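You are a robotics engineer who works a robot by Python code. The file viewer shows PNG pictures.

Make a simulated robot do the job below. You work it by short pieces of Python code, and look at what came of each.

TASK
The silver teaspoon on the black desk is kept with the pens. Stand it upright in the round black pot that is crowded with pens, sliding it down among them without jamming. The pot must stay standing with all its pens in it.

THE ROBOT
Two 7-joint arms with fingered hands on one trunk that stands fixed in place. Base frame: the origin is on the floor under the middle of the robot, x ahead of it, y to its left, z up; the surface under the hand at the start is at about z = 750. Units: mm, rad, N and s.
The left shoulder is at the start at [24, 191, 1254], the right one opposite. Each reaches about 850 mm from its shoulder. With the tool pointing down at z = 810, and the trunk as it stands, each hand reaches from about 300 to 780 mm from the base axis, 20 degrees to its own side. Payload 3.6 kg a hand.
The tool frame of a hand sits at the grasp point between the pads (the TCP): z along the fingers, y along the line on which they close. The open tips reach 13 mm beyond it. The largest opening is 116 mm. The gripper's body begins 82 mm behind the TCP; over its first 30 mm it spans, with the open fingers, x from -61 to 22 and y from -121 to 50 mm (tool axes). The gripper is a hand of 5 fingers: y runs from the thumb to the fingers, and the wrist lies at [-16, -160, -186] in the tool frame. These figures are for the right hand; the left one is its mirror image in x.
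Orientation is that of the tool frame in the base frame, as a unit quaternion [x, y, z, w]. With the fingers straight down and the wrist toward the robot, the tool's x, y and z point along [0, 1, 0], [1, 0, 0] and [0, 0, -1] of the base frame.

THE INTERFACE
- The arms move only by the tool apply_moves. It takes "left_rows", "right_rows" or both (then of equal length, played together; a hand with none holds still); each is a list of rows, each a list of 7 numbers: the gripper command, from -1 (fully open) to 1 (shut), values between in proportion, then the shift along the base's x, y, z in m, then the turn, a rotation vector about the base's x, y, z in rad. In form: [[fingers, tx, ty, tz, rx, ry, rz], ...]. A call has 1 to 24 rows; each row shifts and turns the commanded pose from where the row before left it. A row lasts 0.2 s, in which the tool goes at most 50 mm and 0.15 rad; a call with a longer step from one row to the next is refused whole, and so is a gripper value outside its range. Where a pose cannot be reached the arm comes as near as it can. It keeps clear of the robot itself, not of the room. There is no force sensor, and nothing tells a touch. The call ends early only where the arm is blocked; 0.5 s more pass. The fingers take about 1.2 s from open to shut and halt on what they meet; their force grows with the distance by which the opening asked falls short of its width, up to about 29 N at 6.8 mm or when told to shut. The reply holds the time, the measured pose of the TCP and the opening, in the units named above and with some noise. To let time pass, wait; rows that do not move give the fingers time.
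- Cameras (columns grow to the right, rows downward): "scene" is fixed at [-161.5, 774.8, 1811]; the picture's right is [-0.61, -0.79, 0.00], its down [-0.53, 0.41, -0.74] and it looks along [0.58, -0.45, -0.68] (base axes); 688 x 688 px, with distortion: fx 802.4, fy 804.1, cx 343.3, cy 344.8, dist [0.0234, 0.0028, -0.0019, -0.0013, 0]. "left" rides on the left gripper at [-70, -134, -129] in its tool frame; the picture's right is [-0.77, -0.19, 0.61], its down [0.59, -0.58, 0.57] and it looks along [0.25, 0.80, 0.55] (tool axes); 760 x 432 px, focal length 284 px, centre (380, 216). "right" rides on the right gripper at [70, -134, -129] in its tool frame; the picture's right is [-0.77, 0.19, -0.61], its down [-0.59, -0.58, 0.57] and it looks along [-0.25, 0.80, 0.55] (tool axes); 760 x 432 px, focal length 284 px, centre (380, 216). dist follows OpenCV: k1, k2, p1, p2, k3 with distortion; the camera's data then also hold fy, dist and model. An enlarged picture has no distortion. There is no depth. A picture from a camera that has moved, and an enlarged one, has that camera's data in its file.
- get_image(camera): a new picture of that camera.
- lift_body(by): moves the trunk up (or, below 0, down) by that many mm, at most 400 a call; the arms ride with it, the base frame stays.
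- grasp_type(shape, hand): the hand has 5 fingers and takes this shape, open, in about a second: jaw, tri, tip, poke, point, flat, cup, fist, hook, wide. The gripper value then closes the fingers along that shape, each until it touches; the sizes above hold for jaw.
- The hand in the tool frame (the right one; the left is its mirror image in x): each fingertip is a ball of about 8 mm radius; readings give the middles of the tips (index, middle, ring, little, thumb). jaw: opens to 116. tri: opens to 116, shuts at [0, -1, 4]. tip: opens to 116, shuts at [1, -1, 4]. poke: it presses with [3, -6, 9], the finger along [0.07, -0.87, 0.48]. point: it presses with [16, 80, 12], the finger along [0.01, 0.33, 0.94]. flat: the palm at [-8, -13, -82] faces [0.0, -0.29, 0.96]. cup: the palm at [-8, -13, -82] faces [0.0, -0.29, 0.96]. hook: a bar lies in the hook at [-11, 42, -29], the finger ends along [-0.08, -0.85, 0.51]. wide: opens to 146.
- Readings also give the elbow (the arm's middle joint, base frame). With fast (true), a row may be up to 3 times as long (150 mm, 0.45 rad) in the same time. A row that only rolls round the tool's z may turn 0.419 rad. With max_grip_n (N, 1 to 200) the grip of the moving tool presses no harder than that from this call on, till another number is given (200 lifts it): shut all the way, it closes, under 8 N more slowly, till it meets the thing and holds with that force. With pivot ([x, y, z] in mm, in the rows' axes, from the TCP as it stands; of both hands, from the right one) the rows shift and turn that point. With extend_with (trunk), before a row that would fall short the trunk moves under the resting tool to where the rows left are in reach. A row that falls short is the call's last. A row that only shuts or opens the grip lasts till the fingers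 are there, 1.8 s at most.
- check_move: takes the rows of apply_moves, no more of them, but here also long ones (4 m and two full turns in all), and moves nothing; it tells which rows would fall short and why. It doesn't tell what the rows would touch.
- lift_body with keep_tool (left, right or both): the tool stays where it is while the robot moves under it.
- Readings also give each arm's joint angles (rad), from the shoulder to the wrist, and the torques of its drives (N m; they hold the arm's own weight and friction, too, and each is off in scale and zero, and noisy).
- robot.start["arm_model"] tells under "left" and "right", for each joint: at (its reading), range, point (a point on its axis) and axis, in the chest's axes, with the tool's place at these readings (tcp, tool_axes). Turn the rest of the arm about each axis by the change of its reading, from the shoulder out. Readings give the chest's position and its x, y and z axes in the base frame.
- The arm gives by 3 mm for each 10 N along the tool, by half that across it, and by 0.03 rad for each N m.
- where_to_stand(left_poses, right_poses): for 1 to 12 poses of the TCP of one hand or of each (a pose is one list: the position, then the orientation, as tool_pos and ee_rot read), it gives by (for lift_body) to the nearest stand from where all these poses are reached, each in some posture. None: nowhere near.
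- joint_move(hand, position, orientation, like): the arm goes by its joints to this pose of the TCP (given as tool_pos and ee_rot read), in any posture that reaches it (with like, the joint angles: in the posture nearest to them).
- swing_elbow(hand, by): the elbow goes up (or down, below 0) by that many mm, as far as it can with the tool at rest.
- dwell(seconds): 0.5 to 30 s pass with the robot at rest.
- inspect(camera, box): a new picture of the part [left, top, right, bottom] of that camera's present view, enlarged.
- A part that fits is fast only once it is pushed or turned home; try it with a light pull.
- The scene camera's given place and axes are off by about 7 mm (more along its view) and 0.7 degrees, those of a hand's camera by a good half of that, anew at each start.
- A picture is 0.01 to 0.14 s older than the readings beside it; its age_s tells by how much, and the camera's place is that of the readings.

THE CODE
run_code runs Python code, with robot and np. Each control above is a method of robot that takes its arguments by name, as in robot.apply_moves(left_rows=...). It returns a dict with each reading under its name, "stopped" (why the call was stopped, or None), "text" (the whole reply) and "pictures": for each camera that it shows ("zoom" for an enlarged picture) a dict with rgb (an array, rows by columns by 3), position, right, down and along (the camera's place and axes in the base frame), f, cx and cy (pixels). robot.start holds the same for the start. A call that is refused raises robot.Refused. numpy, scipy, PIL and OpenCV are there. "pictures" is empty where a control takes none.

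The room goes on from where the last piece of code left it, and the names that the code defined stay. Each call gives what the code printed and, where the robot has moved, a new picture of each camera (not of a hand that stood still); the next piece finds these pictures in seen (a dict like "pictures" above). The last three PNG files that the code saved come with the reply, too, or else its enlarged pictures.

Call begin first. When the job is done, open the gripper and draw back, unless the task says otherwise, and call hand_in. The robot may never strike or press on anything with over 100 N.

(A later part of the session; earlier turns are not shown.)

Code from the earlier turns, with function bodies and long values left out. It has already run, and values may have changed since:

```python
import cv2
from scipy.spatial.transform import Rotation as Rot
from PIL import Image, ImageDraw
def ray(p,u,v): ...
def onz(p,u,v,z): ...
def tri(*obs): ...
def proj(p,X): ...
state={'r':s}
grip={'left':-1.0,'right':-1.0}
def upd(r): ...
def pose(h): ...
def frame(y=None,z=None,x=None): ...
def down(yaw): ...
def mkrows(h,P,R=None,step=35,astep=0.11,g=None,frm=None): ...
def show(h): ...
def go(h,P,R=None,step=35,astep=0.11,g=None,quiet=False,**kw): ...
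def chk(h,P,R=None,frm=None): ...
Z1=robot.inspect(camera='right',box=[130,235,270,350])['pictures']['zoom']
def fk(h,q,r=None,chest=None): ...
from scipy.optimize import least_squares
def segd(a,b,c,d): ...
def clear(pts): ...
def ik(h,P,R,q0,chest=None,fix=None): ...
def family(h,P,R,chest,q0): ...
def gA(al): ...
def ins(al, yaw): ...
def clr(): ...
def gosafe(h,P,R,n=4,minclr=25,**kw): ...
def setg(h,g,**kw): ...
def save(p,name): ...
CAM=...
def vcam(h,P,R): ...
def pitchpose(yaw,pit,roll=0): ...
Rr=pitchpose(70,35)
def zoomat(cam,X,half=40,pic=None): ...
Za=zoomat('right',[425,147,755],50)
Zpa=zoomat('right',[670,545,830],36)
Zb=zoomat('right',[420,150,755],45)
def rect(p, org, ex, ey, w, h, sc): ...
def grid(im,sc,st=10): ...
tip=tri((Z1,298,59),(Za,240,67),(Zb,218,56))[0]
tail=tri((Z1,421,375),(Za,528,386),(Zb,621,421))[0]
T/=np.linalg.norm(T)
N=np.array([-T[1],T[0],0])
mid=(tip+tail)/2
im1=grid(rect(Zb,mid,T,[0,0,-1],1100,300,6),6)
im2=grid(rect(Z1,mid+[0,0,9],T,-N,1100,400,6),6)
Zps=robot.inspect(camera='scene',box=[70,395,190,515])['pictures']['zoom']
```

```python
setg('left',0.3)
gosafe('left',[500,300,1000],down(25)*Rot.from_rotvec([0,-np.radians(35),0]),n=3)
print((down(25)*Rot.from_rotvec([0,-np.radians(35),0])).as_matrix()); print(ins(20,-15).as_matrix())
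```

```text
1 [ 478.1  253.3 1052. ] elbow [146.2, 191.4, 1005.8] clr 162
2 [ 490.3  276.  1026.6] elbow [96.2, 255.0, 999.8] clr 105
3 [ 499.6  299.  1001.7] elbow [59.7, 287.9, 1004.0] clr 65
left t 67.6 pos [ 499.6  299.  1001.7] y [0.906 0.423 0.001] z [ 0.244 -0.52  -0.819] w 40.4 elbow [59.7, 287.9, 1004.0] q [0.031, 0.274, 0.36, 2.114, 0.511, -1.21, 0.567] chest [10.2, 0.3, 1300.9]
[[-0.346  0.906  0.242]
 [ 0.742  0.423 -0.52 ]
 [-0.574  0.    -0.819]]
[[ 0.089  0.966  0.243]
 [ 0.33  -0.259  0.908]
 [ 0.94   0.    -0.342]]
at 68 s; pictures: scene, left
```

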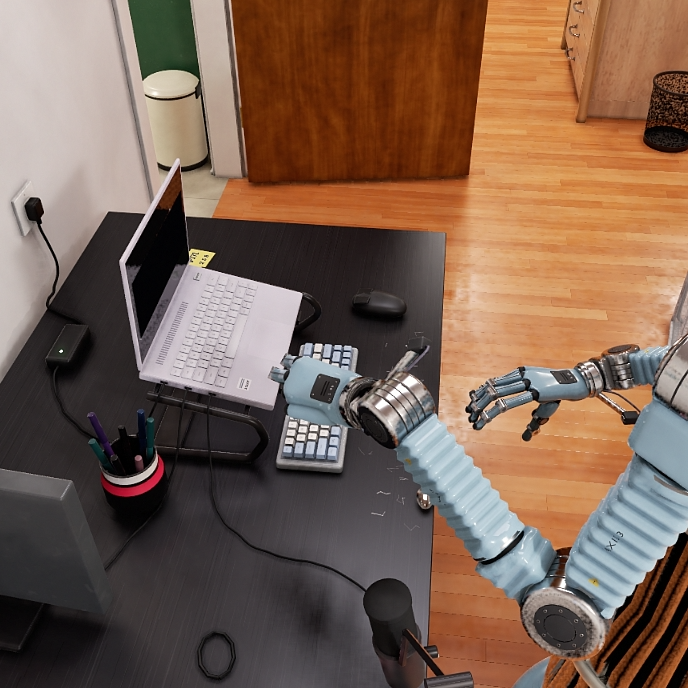

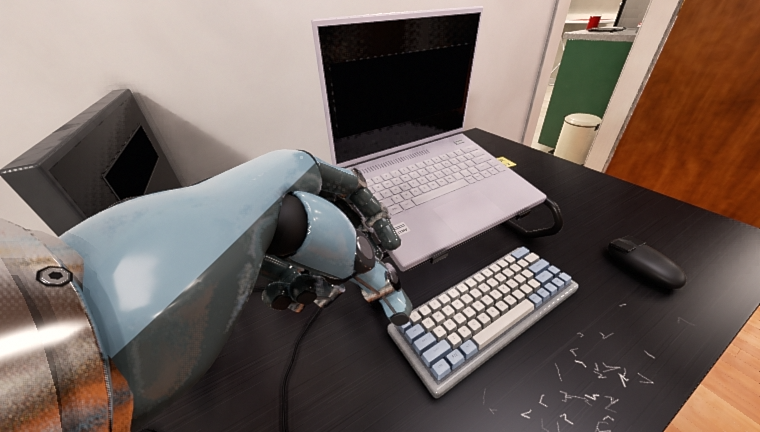

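```python
gosafe('left',[560,340,1020],ins(70,15),n=4)
gosafe('left',[610,450,1020],ins(35,-5),n=4)
```

```text
1 [ 515.4  310.5 1008. ] elbow [89.2, 308.6, 1014.7] clr 61
2 [ 530.3  320.2 1012.1] elbow [123.0, 330.0, 1031.2] clr 59
3 [ 544.4  330.  1013.2] elbow [154.5, 333.7, 1049.1] clr 55
4 [ 560.9  339.4 1020.1] elbow [182.5, 345.4, 1065.1] clr 58
left t 71.8 pos [ 560.9  339.4 1020.1] y [0.968 0.252 0.001] z [-0.087  0.336 -0.938] w 40.4 elbow [182.5, 345.4, 1065.1] q [0.415, 0.56, -0.106, 1.897, -0.009, -1.546, 0.332] chest [10.1, 0.5, 1300.9]
1 [ 572.9  367.9 1017.9] elbow [173.4, 361.8, 1072.3] clr 54
2 [ 583.8  394.8 1020.2] elbow [171.6, 381.5, 1088.0] clr 47
3 [ 597.   421.3 1022.6] elbow [164.0, 392.9, 1096.2] clr 39
4 [ 612.7  451.  1018. ] elbow [169.2, 400.0, 1105.3] clr 39
left t 75.3 pos [ 612.7  451.  1018. ] y [ 0.997 -0.082 -0.005] z [ 0.065  0.82  -0.569] w 40.4 elbow [169.2, 400.0, 1105.3] q [0.403, 0.805, -0.286, 1.632, -0.119, -1.066, 0.012] chest [9.6, 0.1, 1300.8]
at 75 s; pictures: scene, left
```

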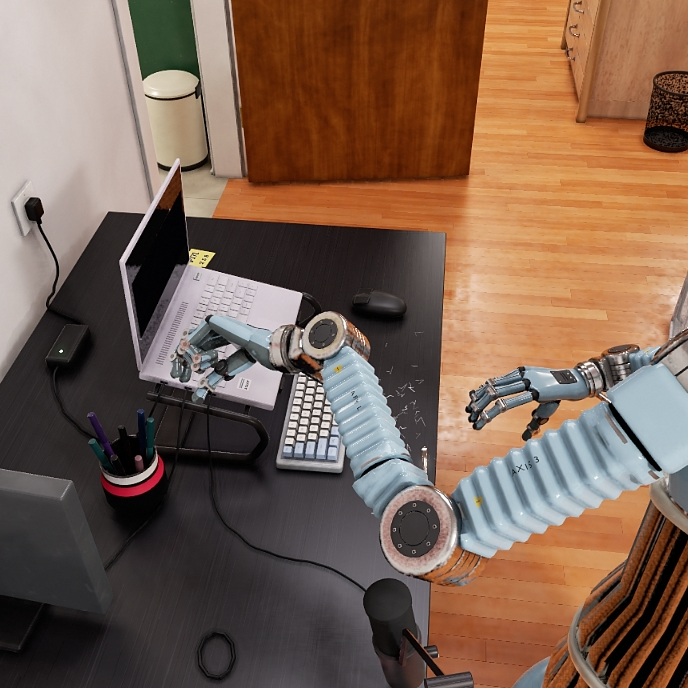

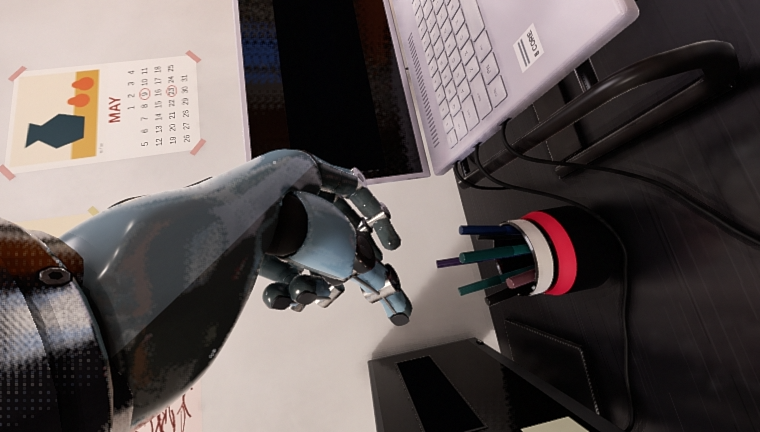

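```python
Zl1=zoomat('left',[670,545,850],62)
r=upd(robot.swing_elbow(hand='left',by=50));show('left');print(clr())
chk('left',[710,520,1090],ins(45,-15))
```

```text
left t 76.2 pos [ 612.4  451.  1017.9] y [ 0.997 -0.083 -0.004] z [ 0.066  0.821 -0.568] w 40.4 elbow [176.1, 432.6, 1159.3] q [0.504, 1.005, -0.572, 1.637, -0.045, -1.084, 0.286] chest [10.7, 0.1, 1299.7]
61
3 every row is in reach
left fingertips at the last pose, as now bent (base frame): [[735.0, 508.0, 1081.0], [739.0, 522.0, 1094.0], [679.0, 509.0, 1145.0], [676.0, 511.0, 1159.0], [682.0, 530.0, 1087.0]]
at 76 s; pictures: scene, 090_zoom.png
```

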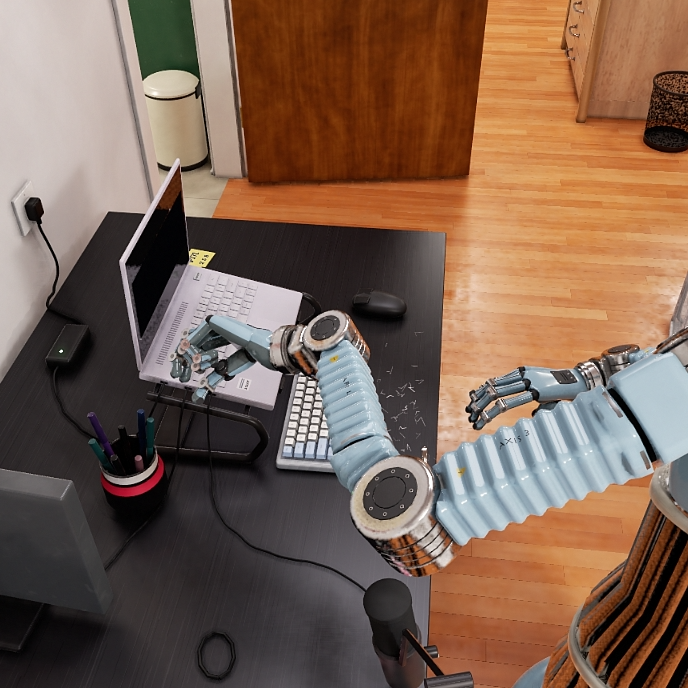

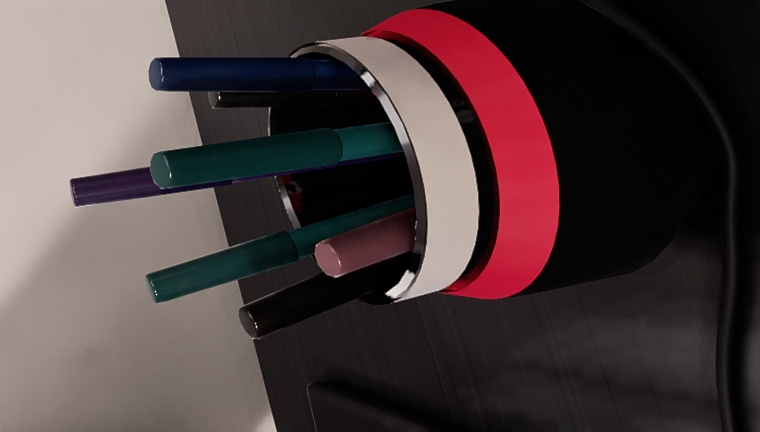

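```python
gosafe('left',[650,570,1060],ins(40,-15),n=3)
gosafe('left',[690,620,1130],ins(40,-15),n=2)
Zl2=zoomat('left',[670,545,850],66)
```

```text
1 [ 624.2  489.7 1032.2] elbow [168.3, 450.1, 1181.8] clr 62
2 [ 637.7  528.2 1046.9] elbow [168.7, 461.7, 1209.3] clr 68
3 [ 650.6  571.4 1059.9] elbow [174.6, 465.2, 1234.8] clr 85
left t 78.7 pos [ 650.6  571.4 1059.9] y [ 0.967 -0.255  0.   ] z [ 0.196  0.741 -0.642] w 40.4 elbow [174.6, 465.2, 1234.8] q [0.641, 1.246, -0.648, 1.227, 0.579, -0.48, -0.105] chest [10.7, 0.2, 1299.6]
1 [ 670.6  596.6 1091.9] elbow [200.2, 458.2, 1256.1] clr 115
2 [ 689.3  618.3 1131.6] elbow [224.9, 445.1, 1276.8] clr 145
left t 80.3 pos [ 689.3  618.3 1131.6] y [ 0.964 -0.265  0.001] z [ 0.203  0.737 -0.645] w 40.4 elbow [224.9, 445.1, 1276.8] q [0.963, 1.229, -0.827, 0.852, 1.176, -0.433, -0.7] chest [10.6, 0.3, 1299.6]
at 80 s; pictures: scene, left, 100_zoom.png
```

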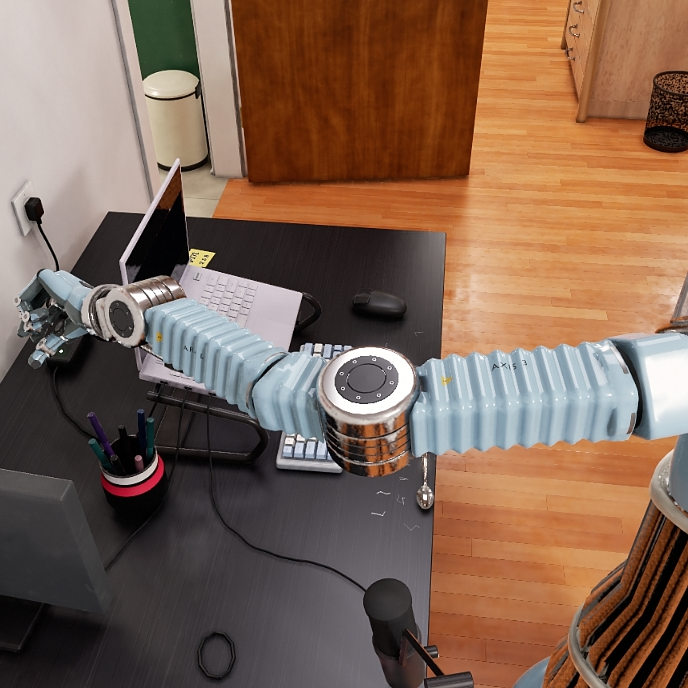

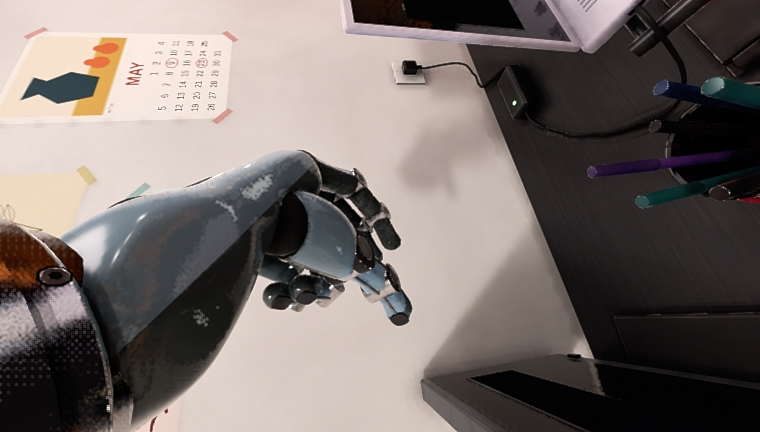

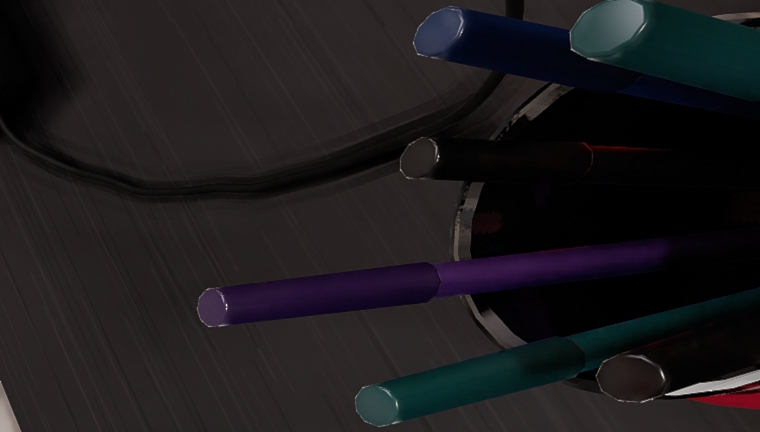

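```python
p,R=pose('left');cam=p+R.apply(CAM['left'][0])
dR=Rot.from_rotvec(np.array([-0.57,0.82,0])*np.radians(22))
Pn=cam+dR.apply(p-cam)+[-10,-5,20];print(Pn)
gosafe('left',Pn,dR*R,n=2)
Zl2=zoomat('left',[670,545,860],80)
im=np.asarray(Zl2['rgb']).astype(float);Image.fromarray((255*(im/255)**0.5).astype(np.uint8)).resize((1520,864),Image.BICUBIC).save('pot2.png')
```

```text
[ 658.484  598.83  1080.346]
1 [ 675.   608.8 1107.2] elbow [237.0, 439.2, 1280.7] clr 158
2 [ 656.8  598.9 1080.2] elbow [263.7, 413.0, 1282.9] clr 180
left t 82.0 pos [ 656.8  598.9 1080.2] y [ 0.928 -0.291 -0.233] z [-0.027  0.571 -0.821] w 40.4 elbow [263.7, 413.0, 1282.9] q [1.105, 1.103, -0.792, 0.52, 1.478, -0.829, -1.063] chest [11.0, 0.0, 1299.7]
at 82 s; pictures: scene, left, pot2.png
```

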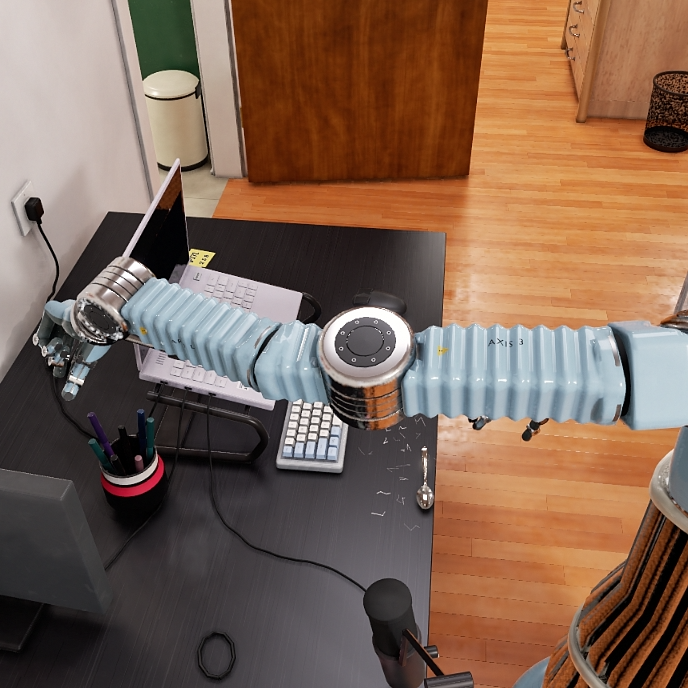

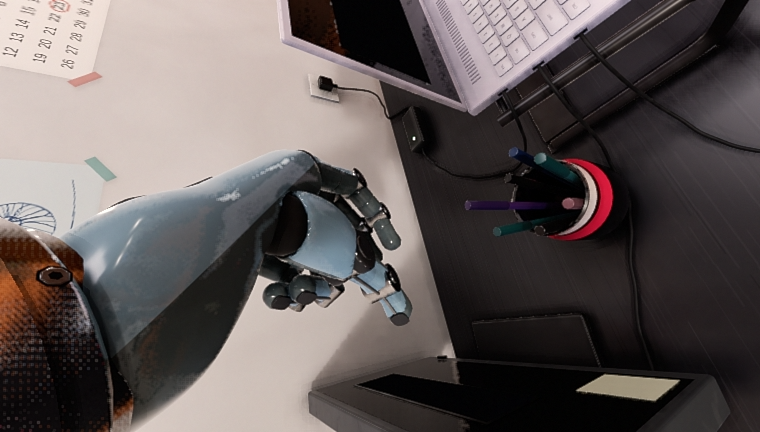

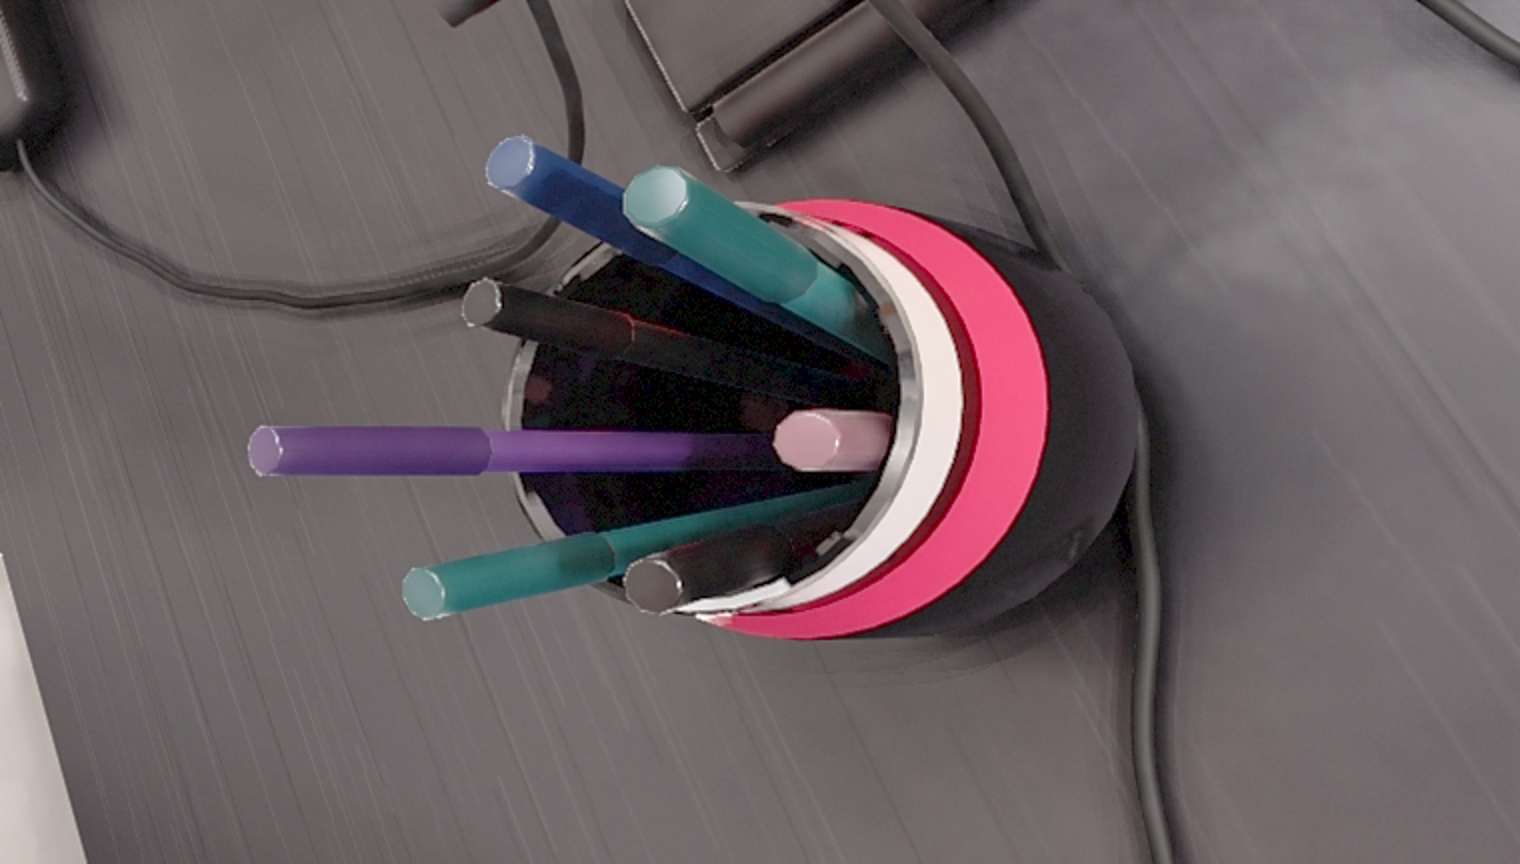

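```python
names=['blue','teal1','purple','teal2','pink','black1','black2']
tops={'l1':[(156,73),(160,170),(74,192),(151,288),(328,258),(247,321),(213,100)],
'l2':[(510/2,163/2),(656/2,202/2),(265/2,451/2),(423/2,593/2),(807/2,440/2),(654/2,586/2),(482/2,303/2)],
's':[(404,93),(459,141),(120,110),(126,266),(390,361),(252,359),(293,182)],
'a':[(571,161),(526,88),(585,108),(502,87),(425,131),(442,90),(545,215)]}
lows={'l1':[(360,75),(398,140),(232,172),(400,208),(413,228),(370,272),(350,99)],
'l2':[(700/2,268/2),(850/2,320/2),(690/2,451/2),(800/2,513/2),(880/2,441/2),(780/2,552/2),(632/2,337/2)],
's':[(421,330),(457,370),(232,345),(240,440),(400,425),(293,445),(325,300)],
'a':[(495,240),(435,213),(470,237),(440,178),(398,180),(405,150),(505,255)]}
V={'l1':Zl1,'l2':Zl2,'s':Zps,'a':Zpa}
pens={}
for i,n in enumerate(names):
    X,res=tri(*[(V[k],*tops[k][i]) for k in ('l1','l2')])
    X2,res2=tri(*[(V[k],*tops[k][i]) for k in ('s','a')])
    ns=[]
    for k in V:
        nn=np.cross(ray(V[k],*tops[k][i])[1],ray(V[k],*lows[k][i])[1]);ns.append(nn/np.linalg.norm(nn))
    u,sv,vt=np.linalg.svd(np.array(ns));d=vt[-1];d*=-np.sign(d[2])
    pens[n]=(X,d)
    print(n,X,res,X2,res2,'dir',d,sv[-1].round(3),'at850',(X+d*(850-X[2])/d[2])[:2],'at755',(X+d*(755-X[2])/d[2])[:2])
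# rim (outer top edge)
rim={'l2':np.array([(502,420),(515,350),(560,280),(745,201),(850,250),(905,330),(922,400),(905,480),(850,555),(680,613),(540,545),(512,485)])/2,
'l1':np.array([(268,120),(300,45),(335,42),(378,75),(410,140),(427,220),(420,270),(400,298),(285,205)])}
def f(x):
    return [np.linalg.norm(onz(V[k],*uv,x[2])[:2]-x[:2])-x[3] for k in rim for uv in rim[k]]
o=least_squares(f,[670,545,850,35]);print(o.x,np.abs(o.fun).max());RIM=o.x
```

```text
blue [708.007 502.892 911.128] [0.8, 0.8] [701.189 500.122 906.586] [8.9, 8.9] dir [-0.046  0.17  -0.984] 0.03 at850 [705.163 513.449] at755 [700.743 529.857]
teal1 [666.747 505.472 928.092] [1.0, 1.0] [659.439 502.571 924.624] [8.4, 8.4] dir [ 0.088  0.148 -0.985] 0.017 at850 [673.718 517.218] at755 [682.198 531.508]
purple [732.068 569.741 927.846] [0.6, 0.6] [725.184 566.726 923.9  ] [9.0, 9.0] dir [-0.141 -0.077 -0.987] 0.027 at850 [720.93 563.7 ] at755 [707.337 556.328]
teal2 [696.563 588.108 911.978] [0.6, 0.6] [689.05  585.824 907.251] [8.2, 8.2] dir [-0.019 -0.17  -0.985] 0.011 at850 [695.342 577.382] at755 [693.472 560.94 ]
pink [654.46  541.126 878.203] [0.7, 0.7] [647.353 538.752 874.779] [8.9, 8.9] dir [ 0.16   0.011 -0.987] 0.006 at850 [659.042 541.45 ] at755 [674.479 542.542]
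black1 [662.556 572.79  895.466] [0.9, 0.9] [655.615 570.532 891.225] [8.8, 8.8] dir [ 0.08  -0.114 -0.99 ] 0.027 at850 [666.211 567.551] at755 [673.847 556.605]
black2 [725.98  532.38  880.178] [0.0, 0.0] [723.76  528.907 871.325] [9.3, 9.3] dir [-0.15   0.054 -0.987] 0.045 at850 [721.397 534.037] at755 [706.968 539.253]
[692.149 544.572 850.893  43.627] 1.7142316989781605
at 82 s; pictures: none, as the robot has not moved
```

```python
gosafe('left',[600,470,1070],ins(45,-10),n=3)
gosafe('left',[560,330,1040],ins(75,15),n=3)
```

```text
1 [ 638.1  555.9 1074.9] elbow [197.3, 461.7, 1290.2] clr 132
2 [ 618.5  513.3 1074.6] elbow [169.8, 477.8, 1287.3] clr 112
3 [ 599.8  472.9 1070.4] elbow [154.5, 480.5, 1272.1] clr 90
left t 84.6 pos [ 599.8  472.9 1070.4] y [ 0.985 -0.172  0.011] z [ 0.13   0.695 -0.708] w 40.4 elbow [154.5, 480.5, 1272.1] q [0.646, 1.393, -0.791, 1.73, 0.351, -0.85, 0.463] chest [10.1, -0.3, 1303.0]
1 [ 587.6  423.6 1060.8] elbow [172.4, 474.4, 1256.5] clr 93
2 [ 573.   377.9 1048.1] elbow [182.0, 464.1, 1238.7] clr 91
3 [ 560.5  330.6 1040.8] elbow [194.9, 450.6, 1216.6] clr 98
left t 87.6 pos [ 560.5  330.6 1040.8] y [0.966 0.258 0.008] z [-0.061  0.259 -0.964] w 40.4 elbow [194.9, 450.6, 1216.6] q [0.691, 1.148, -0.703, 1.957, 0.438, -1.422, 1.009] chest [9.7, 0.9, 1300.5]
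at 88 s; pictures: scene, left
```

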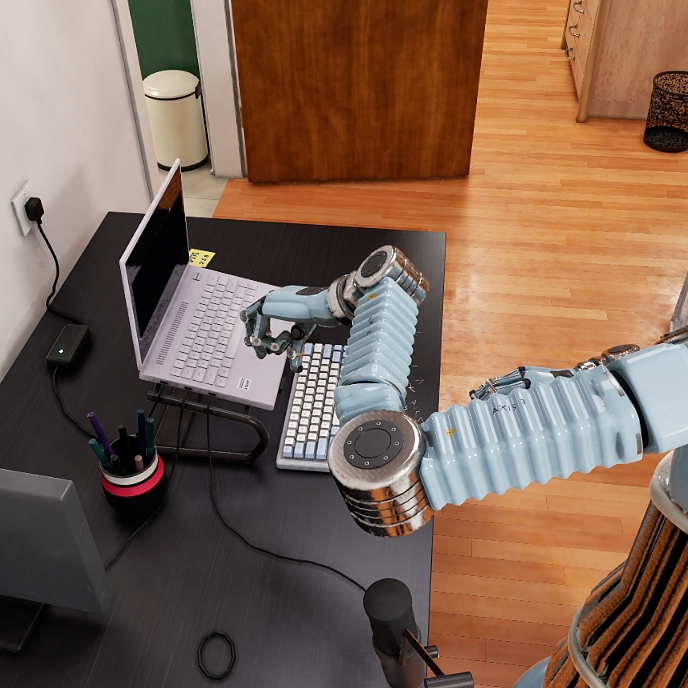

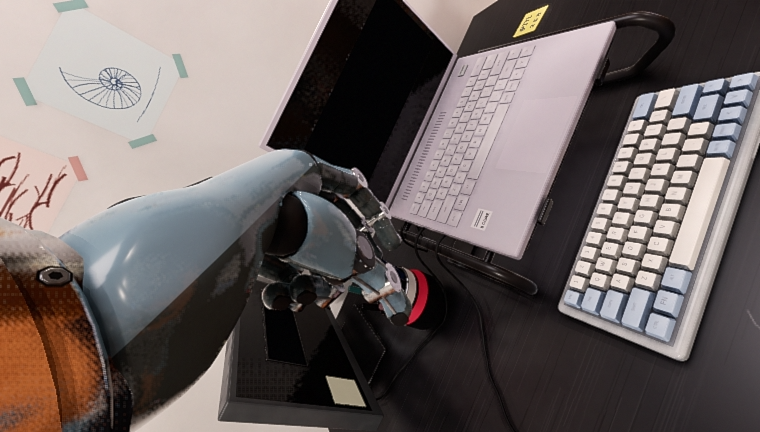

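```python
gosafe('left',[520,240,990],down(35),n=4,minclr=45)
q=np.array(state['r']['left_joint angles']);p,R=pose('left')
family('left',p,R,state['r']['chest position'],q)
```

```text
1 [ 549.2  307.  1029.5] elbow [201.3, 439.3, 1197.8] clr 98
2 [ 538.3  286.5 1015.1] elbow [205.1, 423.2, 1174.6] clr 96
3 [ 530.3  262.5 1003.8] elbow [213.5, 413.7, 1160.5] clr 95
4 [521.2 237.8 987.9] elbow [213.4, 393.2, 1136.5] clr 91
left t 90.8 pos [521.2 237.8 987.9] y [0.819 0.573 0.004] z [ 0.002  0.004 -1.   ] w 40.4 elbow [213.4, 393.2, 1136.5] q [0.62, 0.846, -0.747, 2.04, 0.183, -1.754, 1.489] chest [10.4, 0.3, 1300.7]
  q [ 0.798  0.979 -0.999  2.049  0.324 -1.697  1.705] elb [ 237.  410. 1190.] wr [ 380.  159. 1174.] clr 132
  q [ 0.464  0.639 -0.501  2.033 -0.016 -1.774  1.211] elb [ 189.  354. 1079.] wr [ 380.  159. 1174.] clr 62
  q [ 0.309 -0.01  -0.005  2.023 -0.505 -1.581  0.514] elb [ 145.  182. 1007.] wr [ 380.  159. 1174.] clr 171
  q [ 0.365 -0.381  0.291  2.026 -0.694 -1.352  0.18 ] elb [ 143.   76. 1030.] wr [ 380.  159. 1174.] clr 250
  q [ 0.366 -0.381  0.293  2.026 -0.693 -1.353  0.179] elb [ 143.   76. 1030.] wr [ 380.  159. 1174.] clr 250
  q [ 0.367 -0.381  0.294  2.026 -0.692 -1.354  0.177] elb [ 144.   76. 1030.] wr [ 381.  159. 1174.] clr 250
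at 91 s; pictures: scene, left
```

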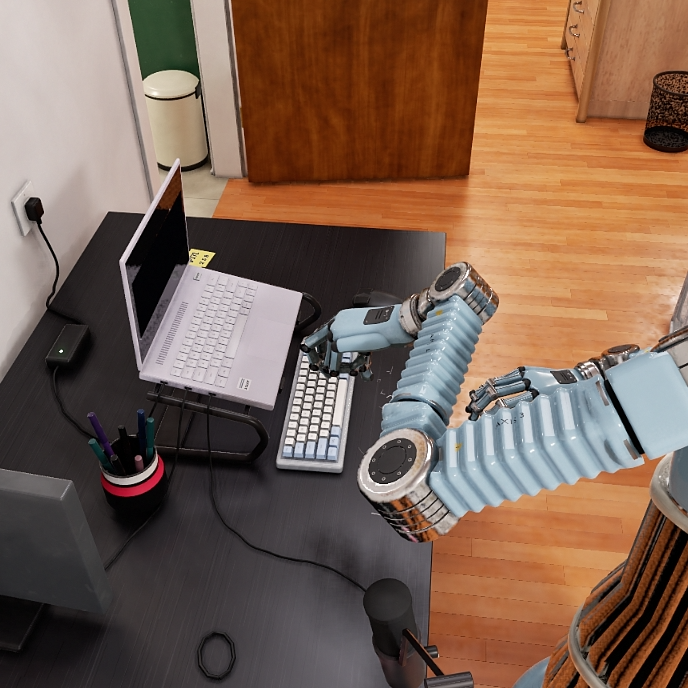

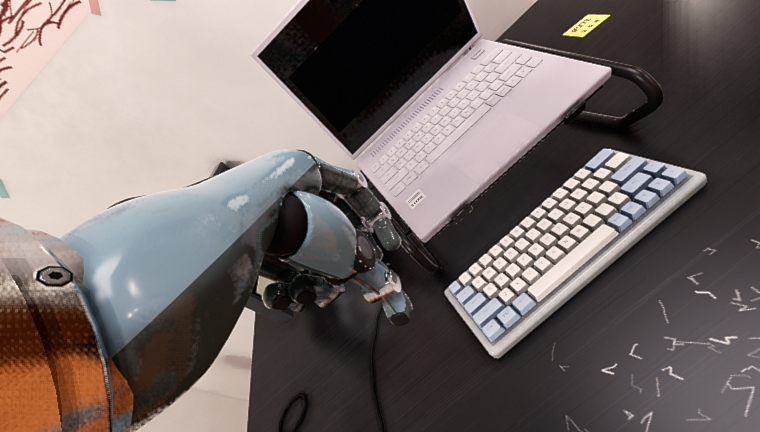

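```python
r=upd(robot.swing_elbow(hand='left',by=-125));show('left');print(clr())
r=upd(robot.grasp_type(shape='tip',hand='left'));grip['left']=-1
setg('left',0.25)
B=tip+T*25;B[2]=759.5;print(B)
gosafe('left',[B[0]+20,B[1]+10,850],gA(20),n=5,minclr=45)
```

```text
left t 92.2 pos [521.  237.5 988.1] y [ 0.82   0.572 -0.004] z [-0.004  0.    -1.   ] w 40.4 elbow [152.0, 239.5, 1017.2] q [0.328, 0.204, -0.148, 2.023, -0.358, -1.684, 0.717] chest [9.5, -1.0, 1300.3]
115
[391.653 175.257 759.5  ]
1 [498.6 226.3 963. ] elbow [122.6, 251.3, 1003.0] clr 116
2 [478.1 217.3 931.9] elbow [82.9, 249.8, 998.0] clr 126
3 [456.6 208.7 903.5] elbow [44.7, 253.7, 992.5] clr 138
4 [431.2 197.1 877.6] elbow [8.8, 251.4, 990.5] clr 153
5 [411.9 186.  849. ] elbow [-20.9, 244.1, 994.6] clr 171
left t 99.2 pos [411.9 186.  849. ] y [0.697 0.717 0.   ] z [ 0.249 -0.241 -0.938] w 44.5 elbow [-20.9, 244.1, 994.6] q [-0.201, 0.204, -0.431, 2.047, -0.628, -1.215, 1.452] chest [9.4, 0.2, 1302.0]
at 99 s; pictures: scene, left
```

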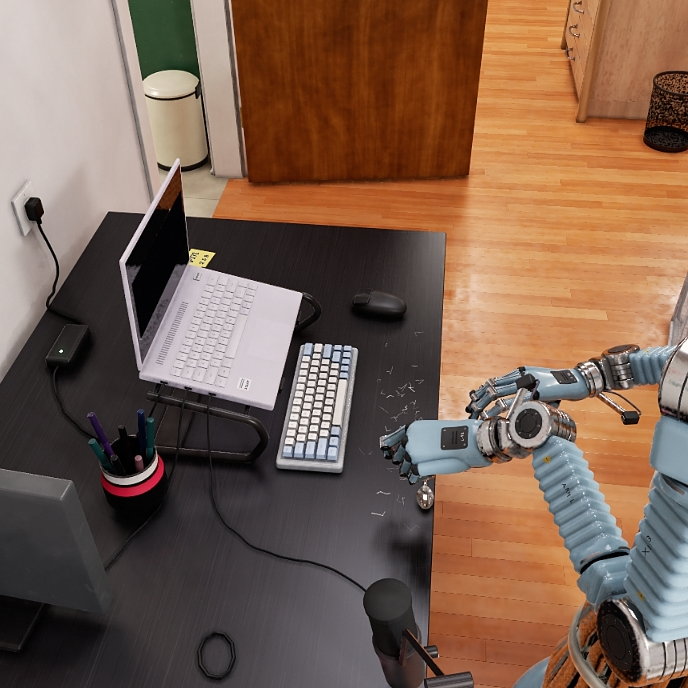

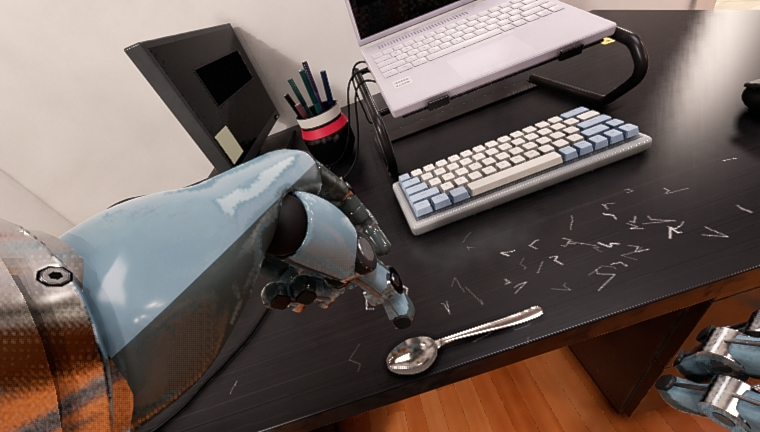

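```python
def level(p,X,half,sc,up=(0,0,1)):
    o=np.array(p['position']);a=np.array(X)-o;a/=np.linalg.norm(a);ex=np.cross(a,up);ex/=np.linalg.norm(ex);ey=np.cross(a,ex)
    return rect(p,X,ex,ey,int(2*half[0]*sc),int(2*half[1]*sc),sc)
def gam(im,g=0.65): return (255*(np.asarray(im)/255.)**g).astype(np.uint8)
p,R=pose('left')
Zh=zoomat('right',p+[-10,0,20],70)
Image.fromarray(gam(grid(level(Zh,p,(110,80),5),5))).save('hand_r.png')
Zhs=zoomat('scene',p+[0,0,20],60)
Zhl=zoomat('left',p+[0,0,-30],110)
save(Zhs,'hs.png');save(Zhl,'hl.png')
print(state['r']['left_fingertips'])
```

```text
[[-0.8, 28.6, 4.1], [9.6, -20.0, -41.4], [25.2, -26.7, -51.4], [36.2, -29.2, -59.9], [-1.4, -31.1, 5.7]]
at 99 s; pictures: hand_r.png, hs.png, hl.png
```

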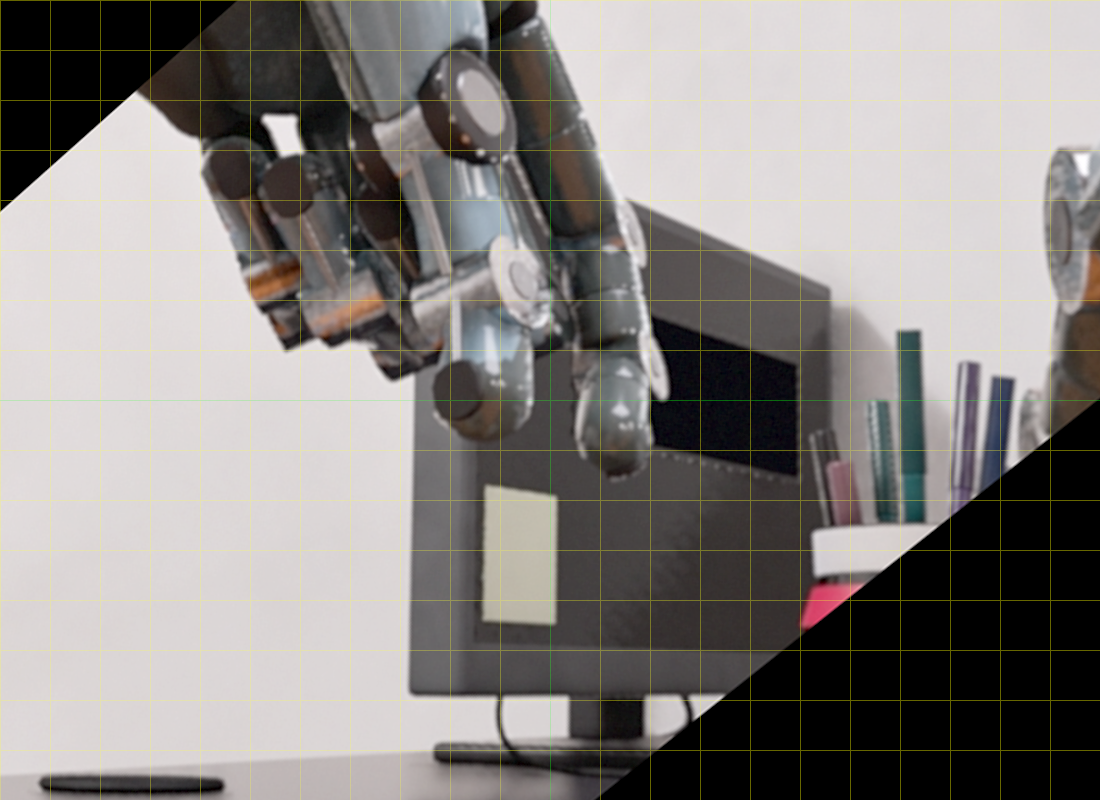

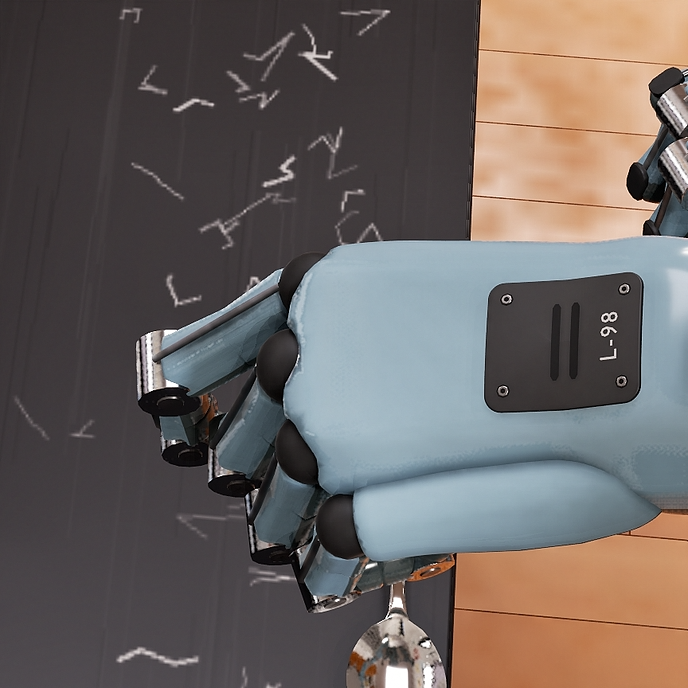

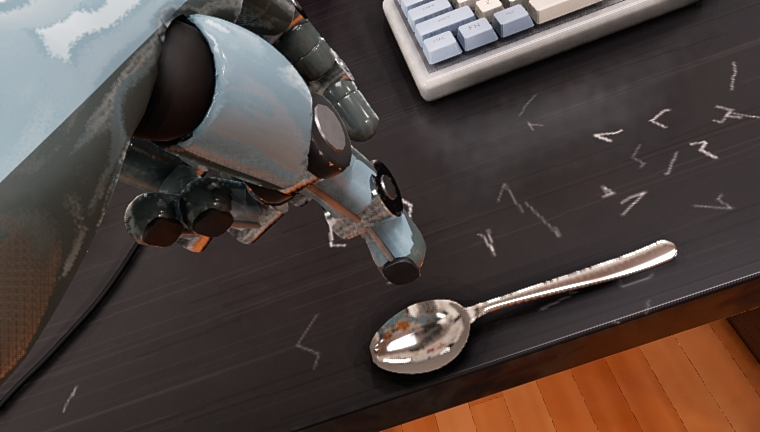

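```python
AL=30;RG=gA(AL);G=np.array([-0.8,0,4.5])
B=tip+T*23-N*1.0;B[2]=760
PG=B-RG.apply(G);print(PG)
go('left',PG+[0,0,60],RG,step=20);go('left',PG+[0,0,22],RG,step=12)
upd(robot.dwell(seconds=0.5));show('left');print(clr())
def mark(im,p,X,c=(0,255,0),r=None):
    u,v=proj(p,X);d=(np.array(X)-p['position'])@p['along']
    cv2.circle(im,(int(round(u)),int(round(v))),2,c,-1)
    if r: cv2.circle(im,(int(round(u)),int(round(v))),int(r*p['f']/d),c,1)
def look(X=None):
    X=B if X is None else X
    p,R=pose('left');ft=[p+R.apply(t) for t in state['r']['left_fingertips']]
    print('index',ft[0],'thumb',ft[4])
    a=zoomat('right',X+T*5+[0,0,12],40);b=zoomat('left',X+T*10+[0,0,8],70)
    Image.fromarray(gam(grid(level(a,X,(65,40),8),8))).save('r.png')
    im=gam(b['rgb']).copy()
    for Y in (tip,tail,X): mark(im,b,Y)
    for Y in (ft[0],ft[4]): mark(im,b,Y,(255,0,0),8)
    Image.fromarray(im).resize((1140,648),Image.BICUBIC).save('l.png')
    return a,b
za,zb=look()
```

```text
[387.418 177.995 763.497]
left t 100.0 pos [387.5 176.2 825.5] y [ 0.696  0.718 -0.002] z [ 0.361 -0.352 -0.863] w 44.5 elbow [-67.3, 244.5, 1007.3] q [-0.351, 0.216, -0.438, 2.005, -0.717, -0.939, 1.682] chest [9.3, 0.1, 1302.0]
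left t 101.2 pos [389.  178.6 785.2] y [ 0.703  0.711 -0.005] z [ 0.348 -0.35  -0.87 ] w 44.5 elbow [-60.8, 242.7, 1001.7] q [-0.328, 0.209, -0.436, 1.861, -0.773, -0.85, 1.773] chest [9.7, 0.3, 1301.5]
left t 101.7 pos [388.8 178.2 785.3] y [ 0.703  0.711 -0.005] z [ 0.348 -0.349 -0.87 ] w 44.5 elbow [-60.6, 240.8, 1003.1] q [-0.328, 0.208, -0.436, 1.861, -0.775, -0.852, 1.773] chest [9.6, 0.1, 1301.5]
190
index [410.826 196.621 781.992] thumb [369.789 153.235 781.178]
at 102 s; pictures: scene, left, r.png, l.png
```

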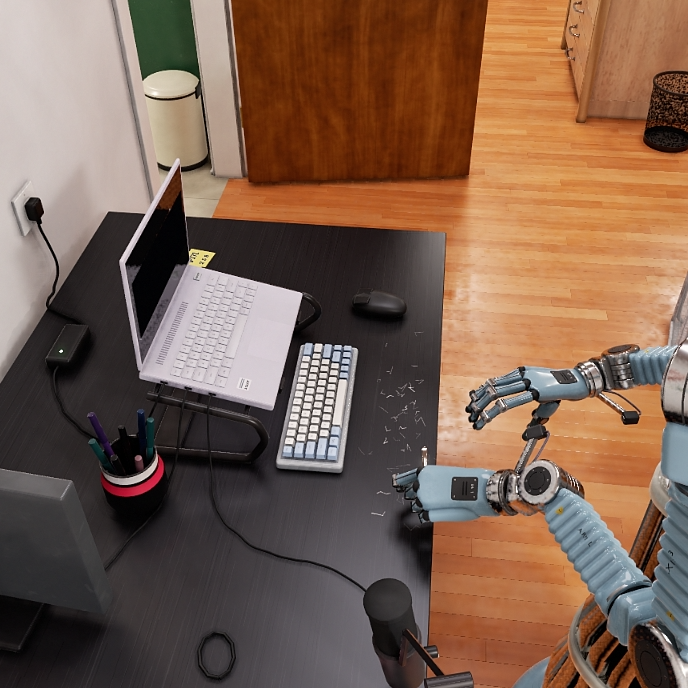

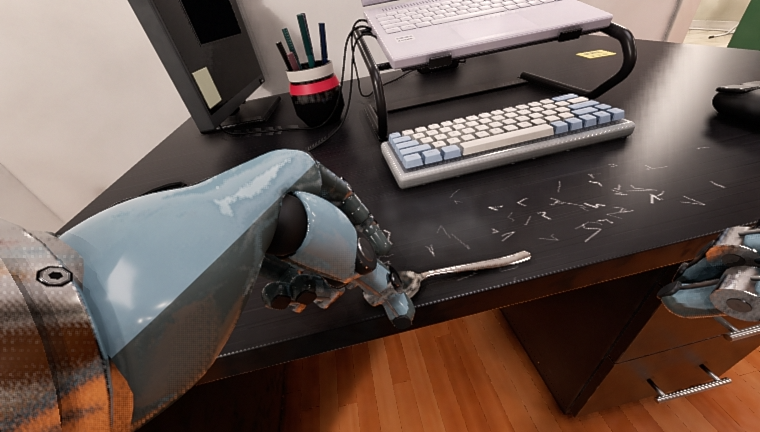

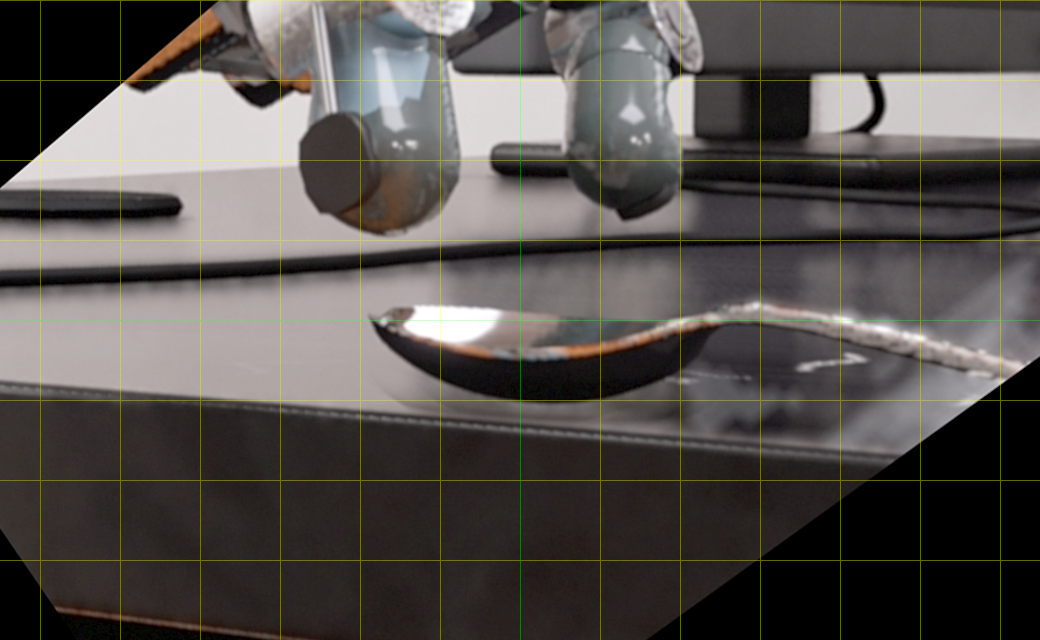

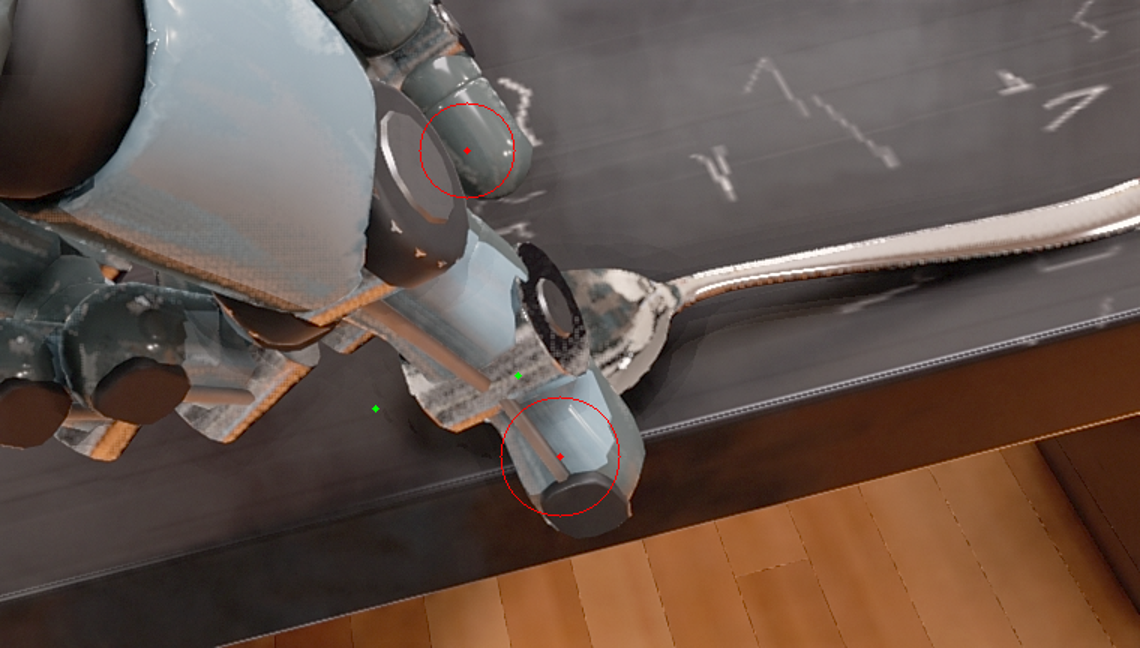

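```python
def lcam(p,X,half,sc,up=(0,0,1)):
    o=np.array(p['position']);a=np.array(X)-o;D=np.linalg.norm(a);a/=D;ex=np.cross(a,up);ex/=np.linalg.norm(ex);ey=np.cross(a,ex)
    return dict(position=o,right=ex,down=ey,along=a,f=D*sc,cx=half[0]*sc,cy=half[1]*sc)
cr=lcam(za,B,(65,40),8)
def tn(X): X=np.array(X)-B;return np.array([X@T,X@N,X[2]])
for nm,a,b in (('thumb',(381,155),(575,462)),('index',(623,155),(487,152)),('neck',(716,318),(678,294))):
    X,res=tri((cr,*a),(zb,b[0]/1.5,b[1]/1.5));print(nm,tn(X),res)
print('hover pic: tip',tn(onz(Zhl,371,357,759.5)),'neck',tn(onz(Zhl,470,313,762)),'tail',tn(onz(Zhl,676,248,752.5)))
print('neck LL',tn(tri((Zhl,470,313),(zb,678/1.5,294/1.5))[0]),tri((Zhl,470,313),(zb,678/1.5,294/1.5))[1])
print('orig neck',tn([407.566,159.295,762.077]),'tip',tn(tip),'tail',tn(tail))
```

```text
thumb [  2.016 -33.626  22.474] [1.7, 1.7]
index [ 2.435 27.639 20.62 ] [2.0, 2.0]
neck [26.71   4.379  2.019] [1.9, 1.9]
hover pic: tip [-18.073   3.288  -0.5  ] neck [27.4    5.535  2.   ] tail [118.579   6.983  -7.5  ]
neck LL [27.648  4.07   4.543] [0.3, 0.3]
orig neck [24.537  0.696  2.077] tip [-23.     1.    -0.14] tail [118.14    1.     -7.532]
at 102 s; pictures: none, as the robot has not moved
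```

```python
B=B+N*5;PG=B-RG.apply(G)
setg('left',0.15)
go('left',PG+[0,0,7],RG,step=6)
upd(robot.dwell(seconds=0.5));show('left')
za,zb=look()
```

```text
left t 103.3 pos [392.7 180.6 770.4] y [0.699 0.715 0.006] z [ 0.362 -0.346 -0.866] w 48.6 elbow [-56.7, 242.7, 1002.0] q [-0.309, 0.216, -0.447, 1.789, -0.827, -0.822, 1.864] chest [9.6, 0.1, 1301.9]
left t 103.8 pos [392.4 180.7 770.6] y [0.699 0.715 0.004] z [ 0.361 -0.348 -0.865] w 48.6 elbow [-56.7, 245.6, 1000.9] q [-0.311, 0.218, -0.447, 1.791, -0.827, -0.822, 1.862] chest [9.5, 0.1, 1301.9]
index [416.22  202.464 767.399] thumb [371.721 154.511 766.372]
at 104 s; pictures: scene, left, r.png, l.png
```

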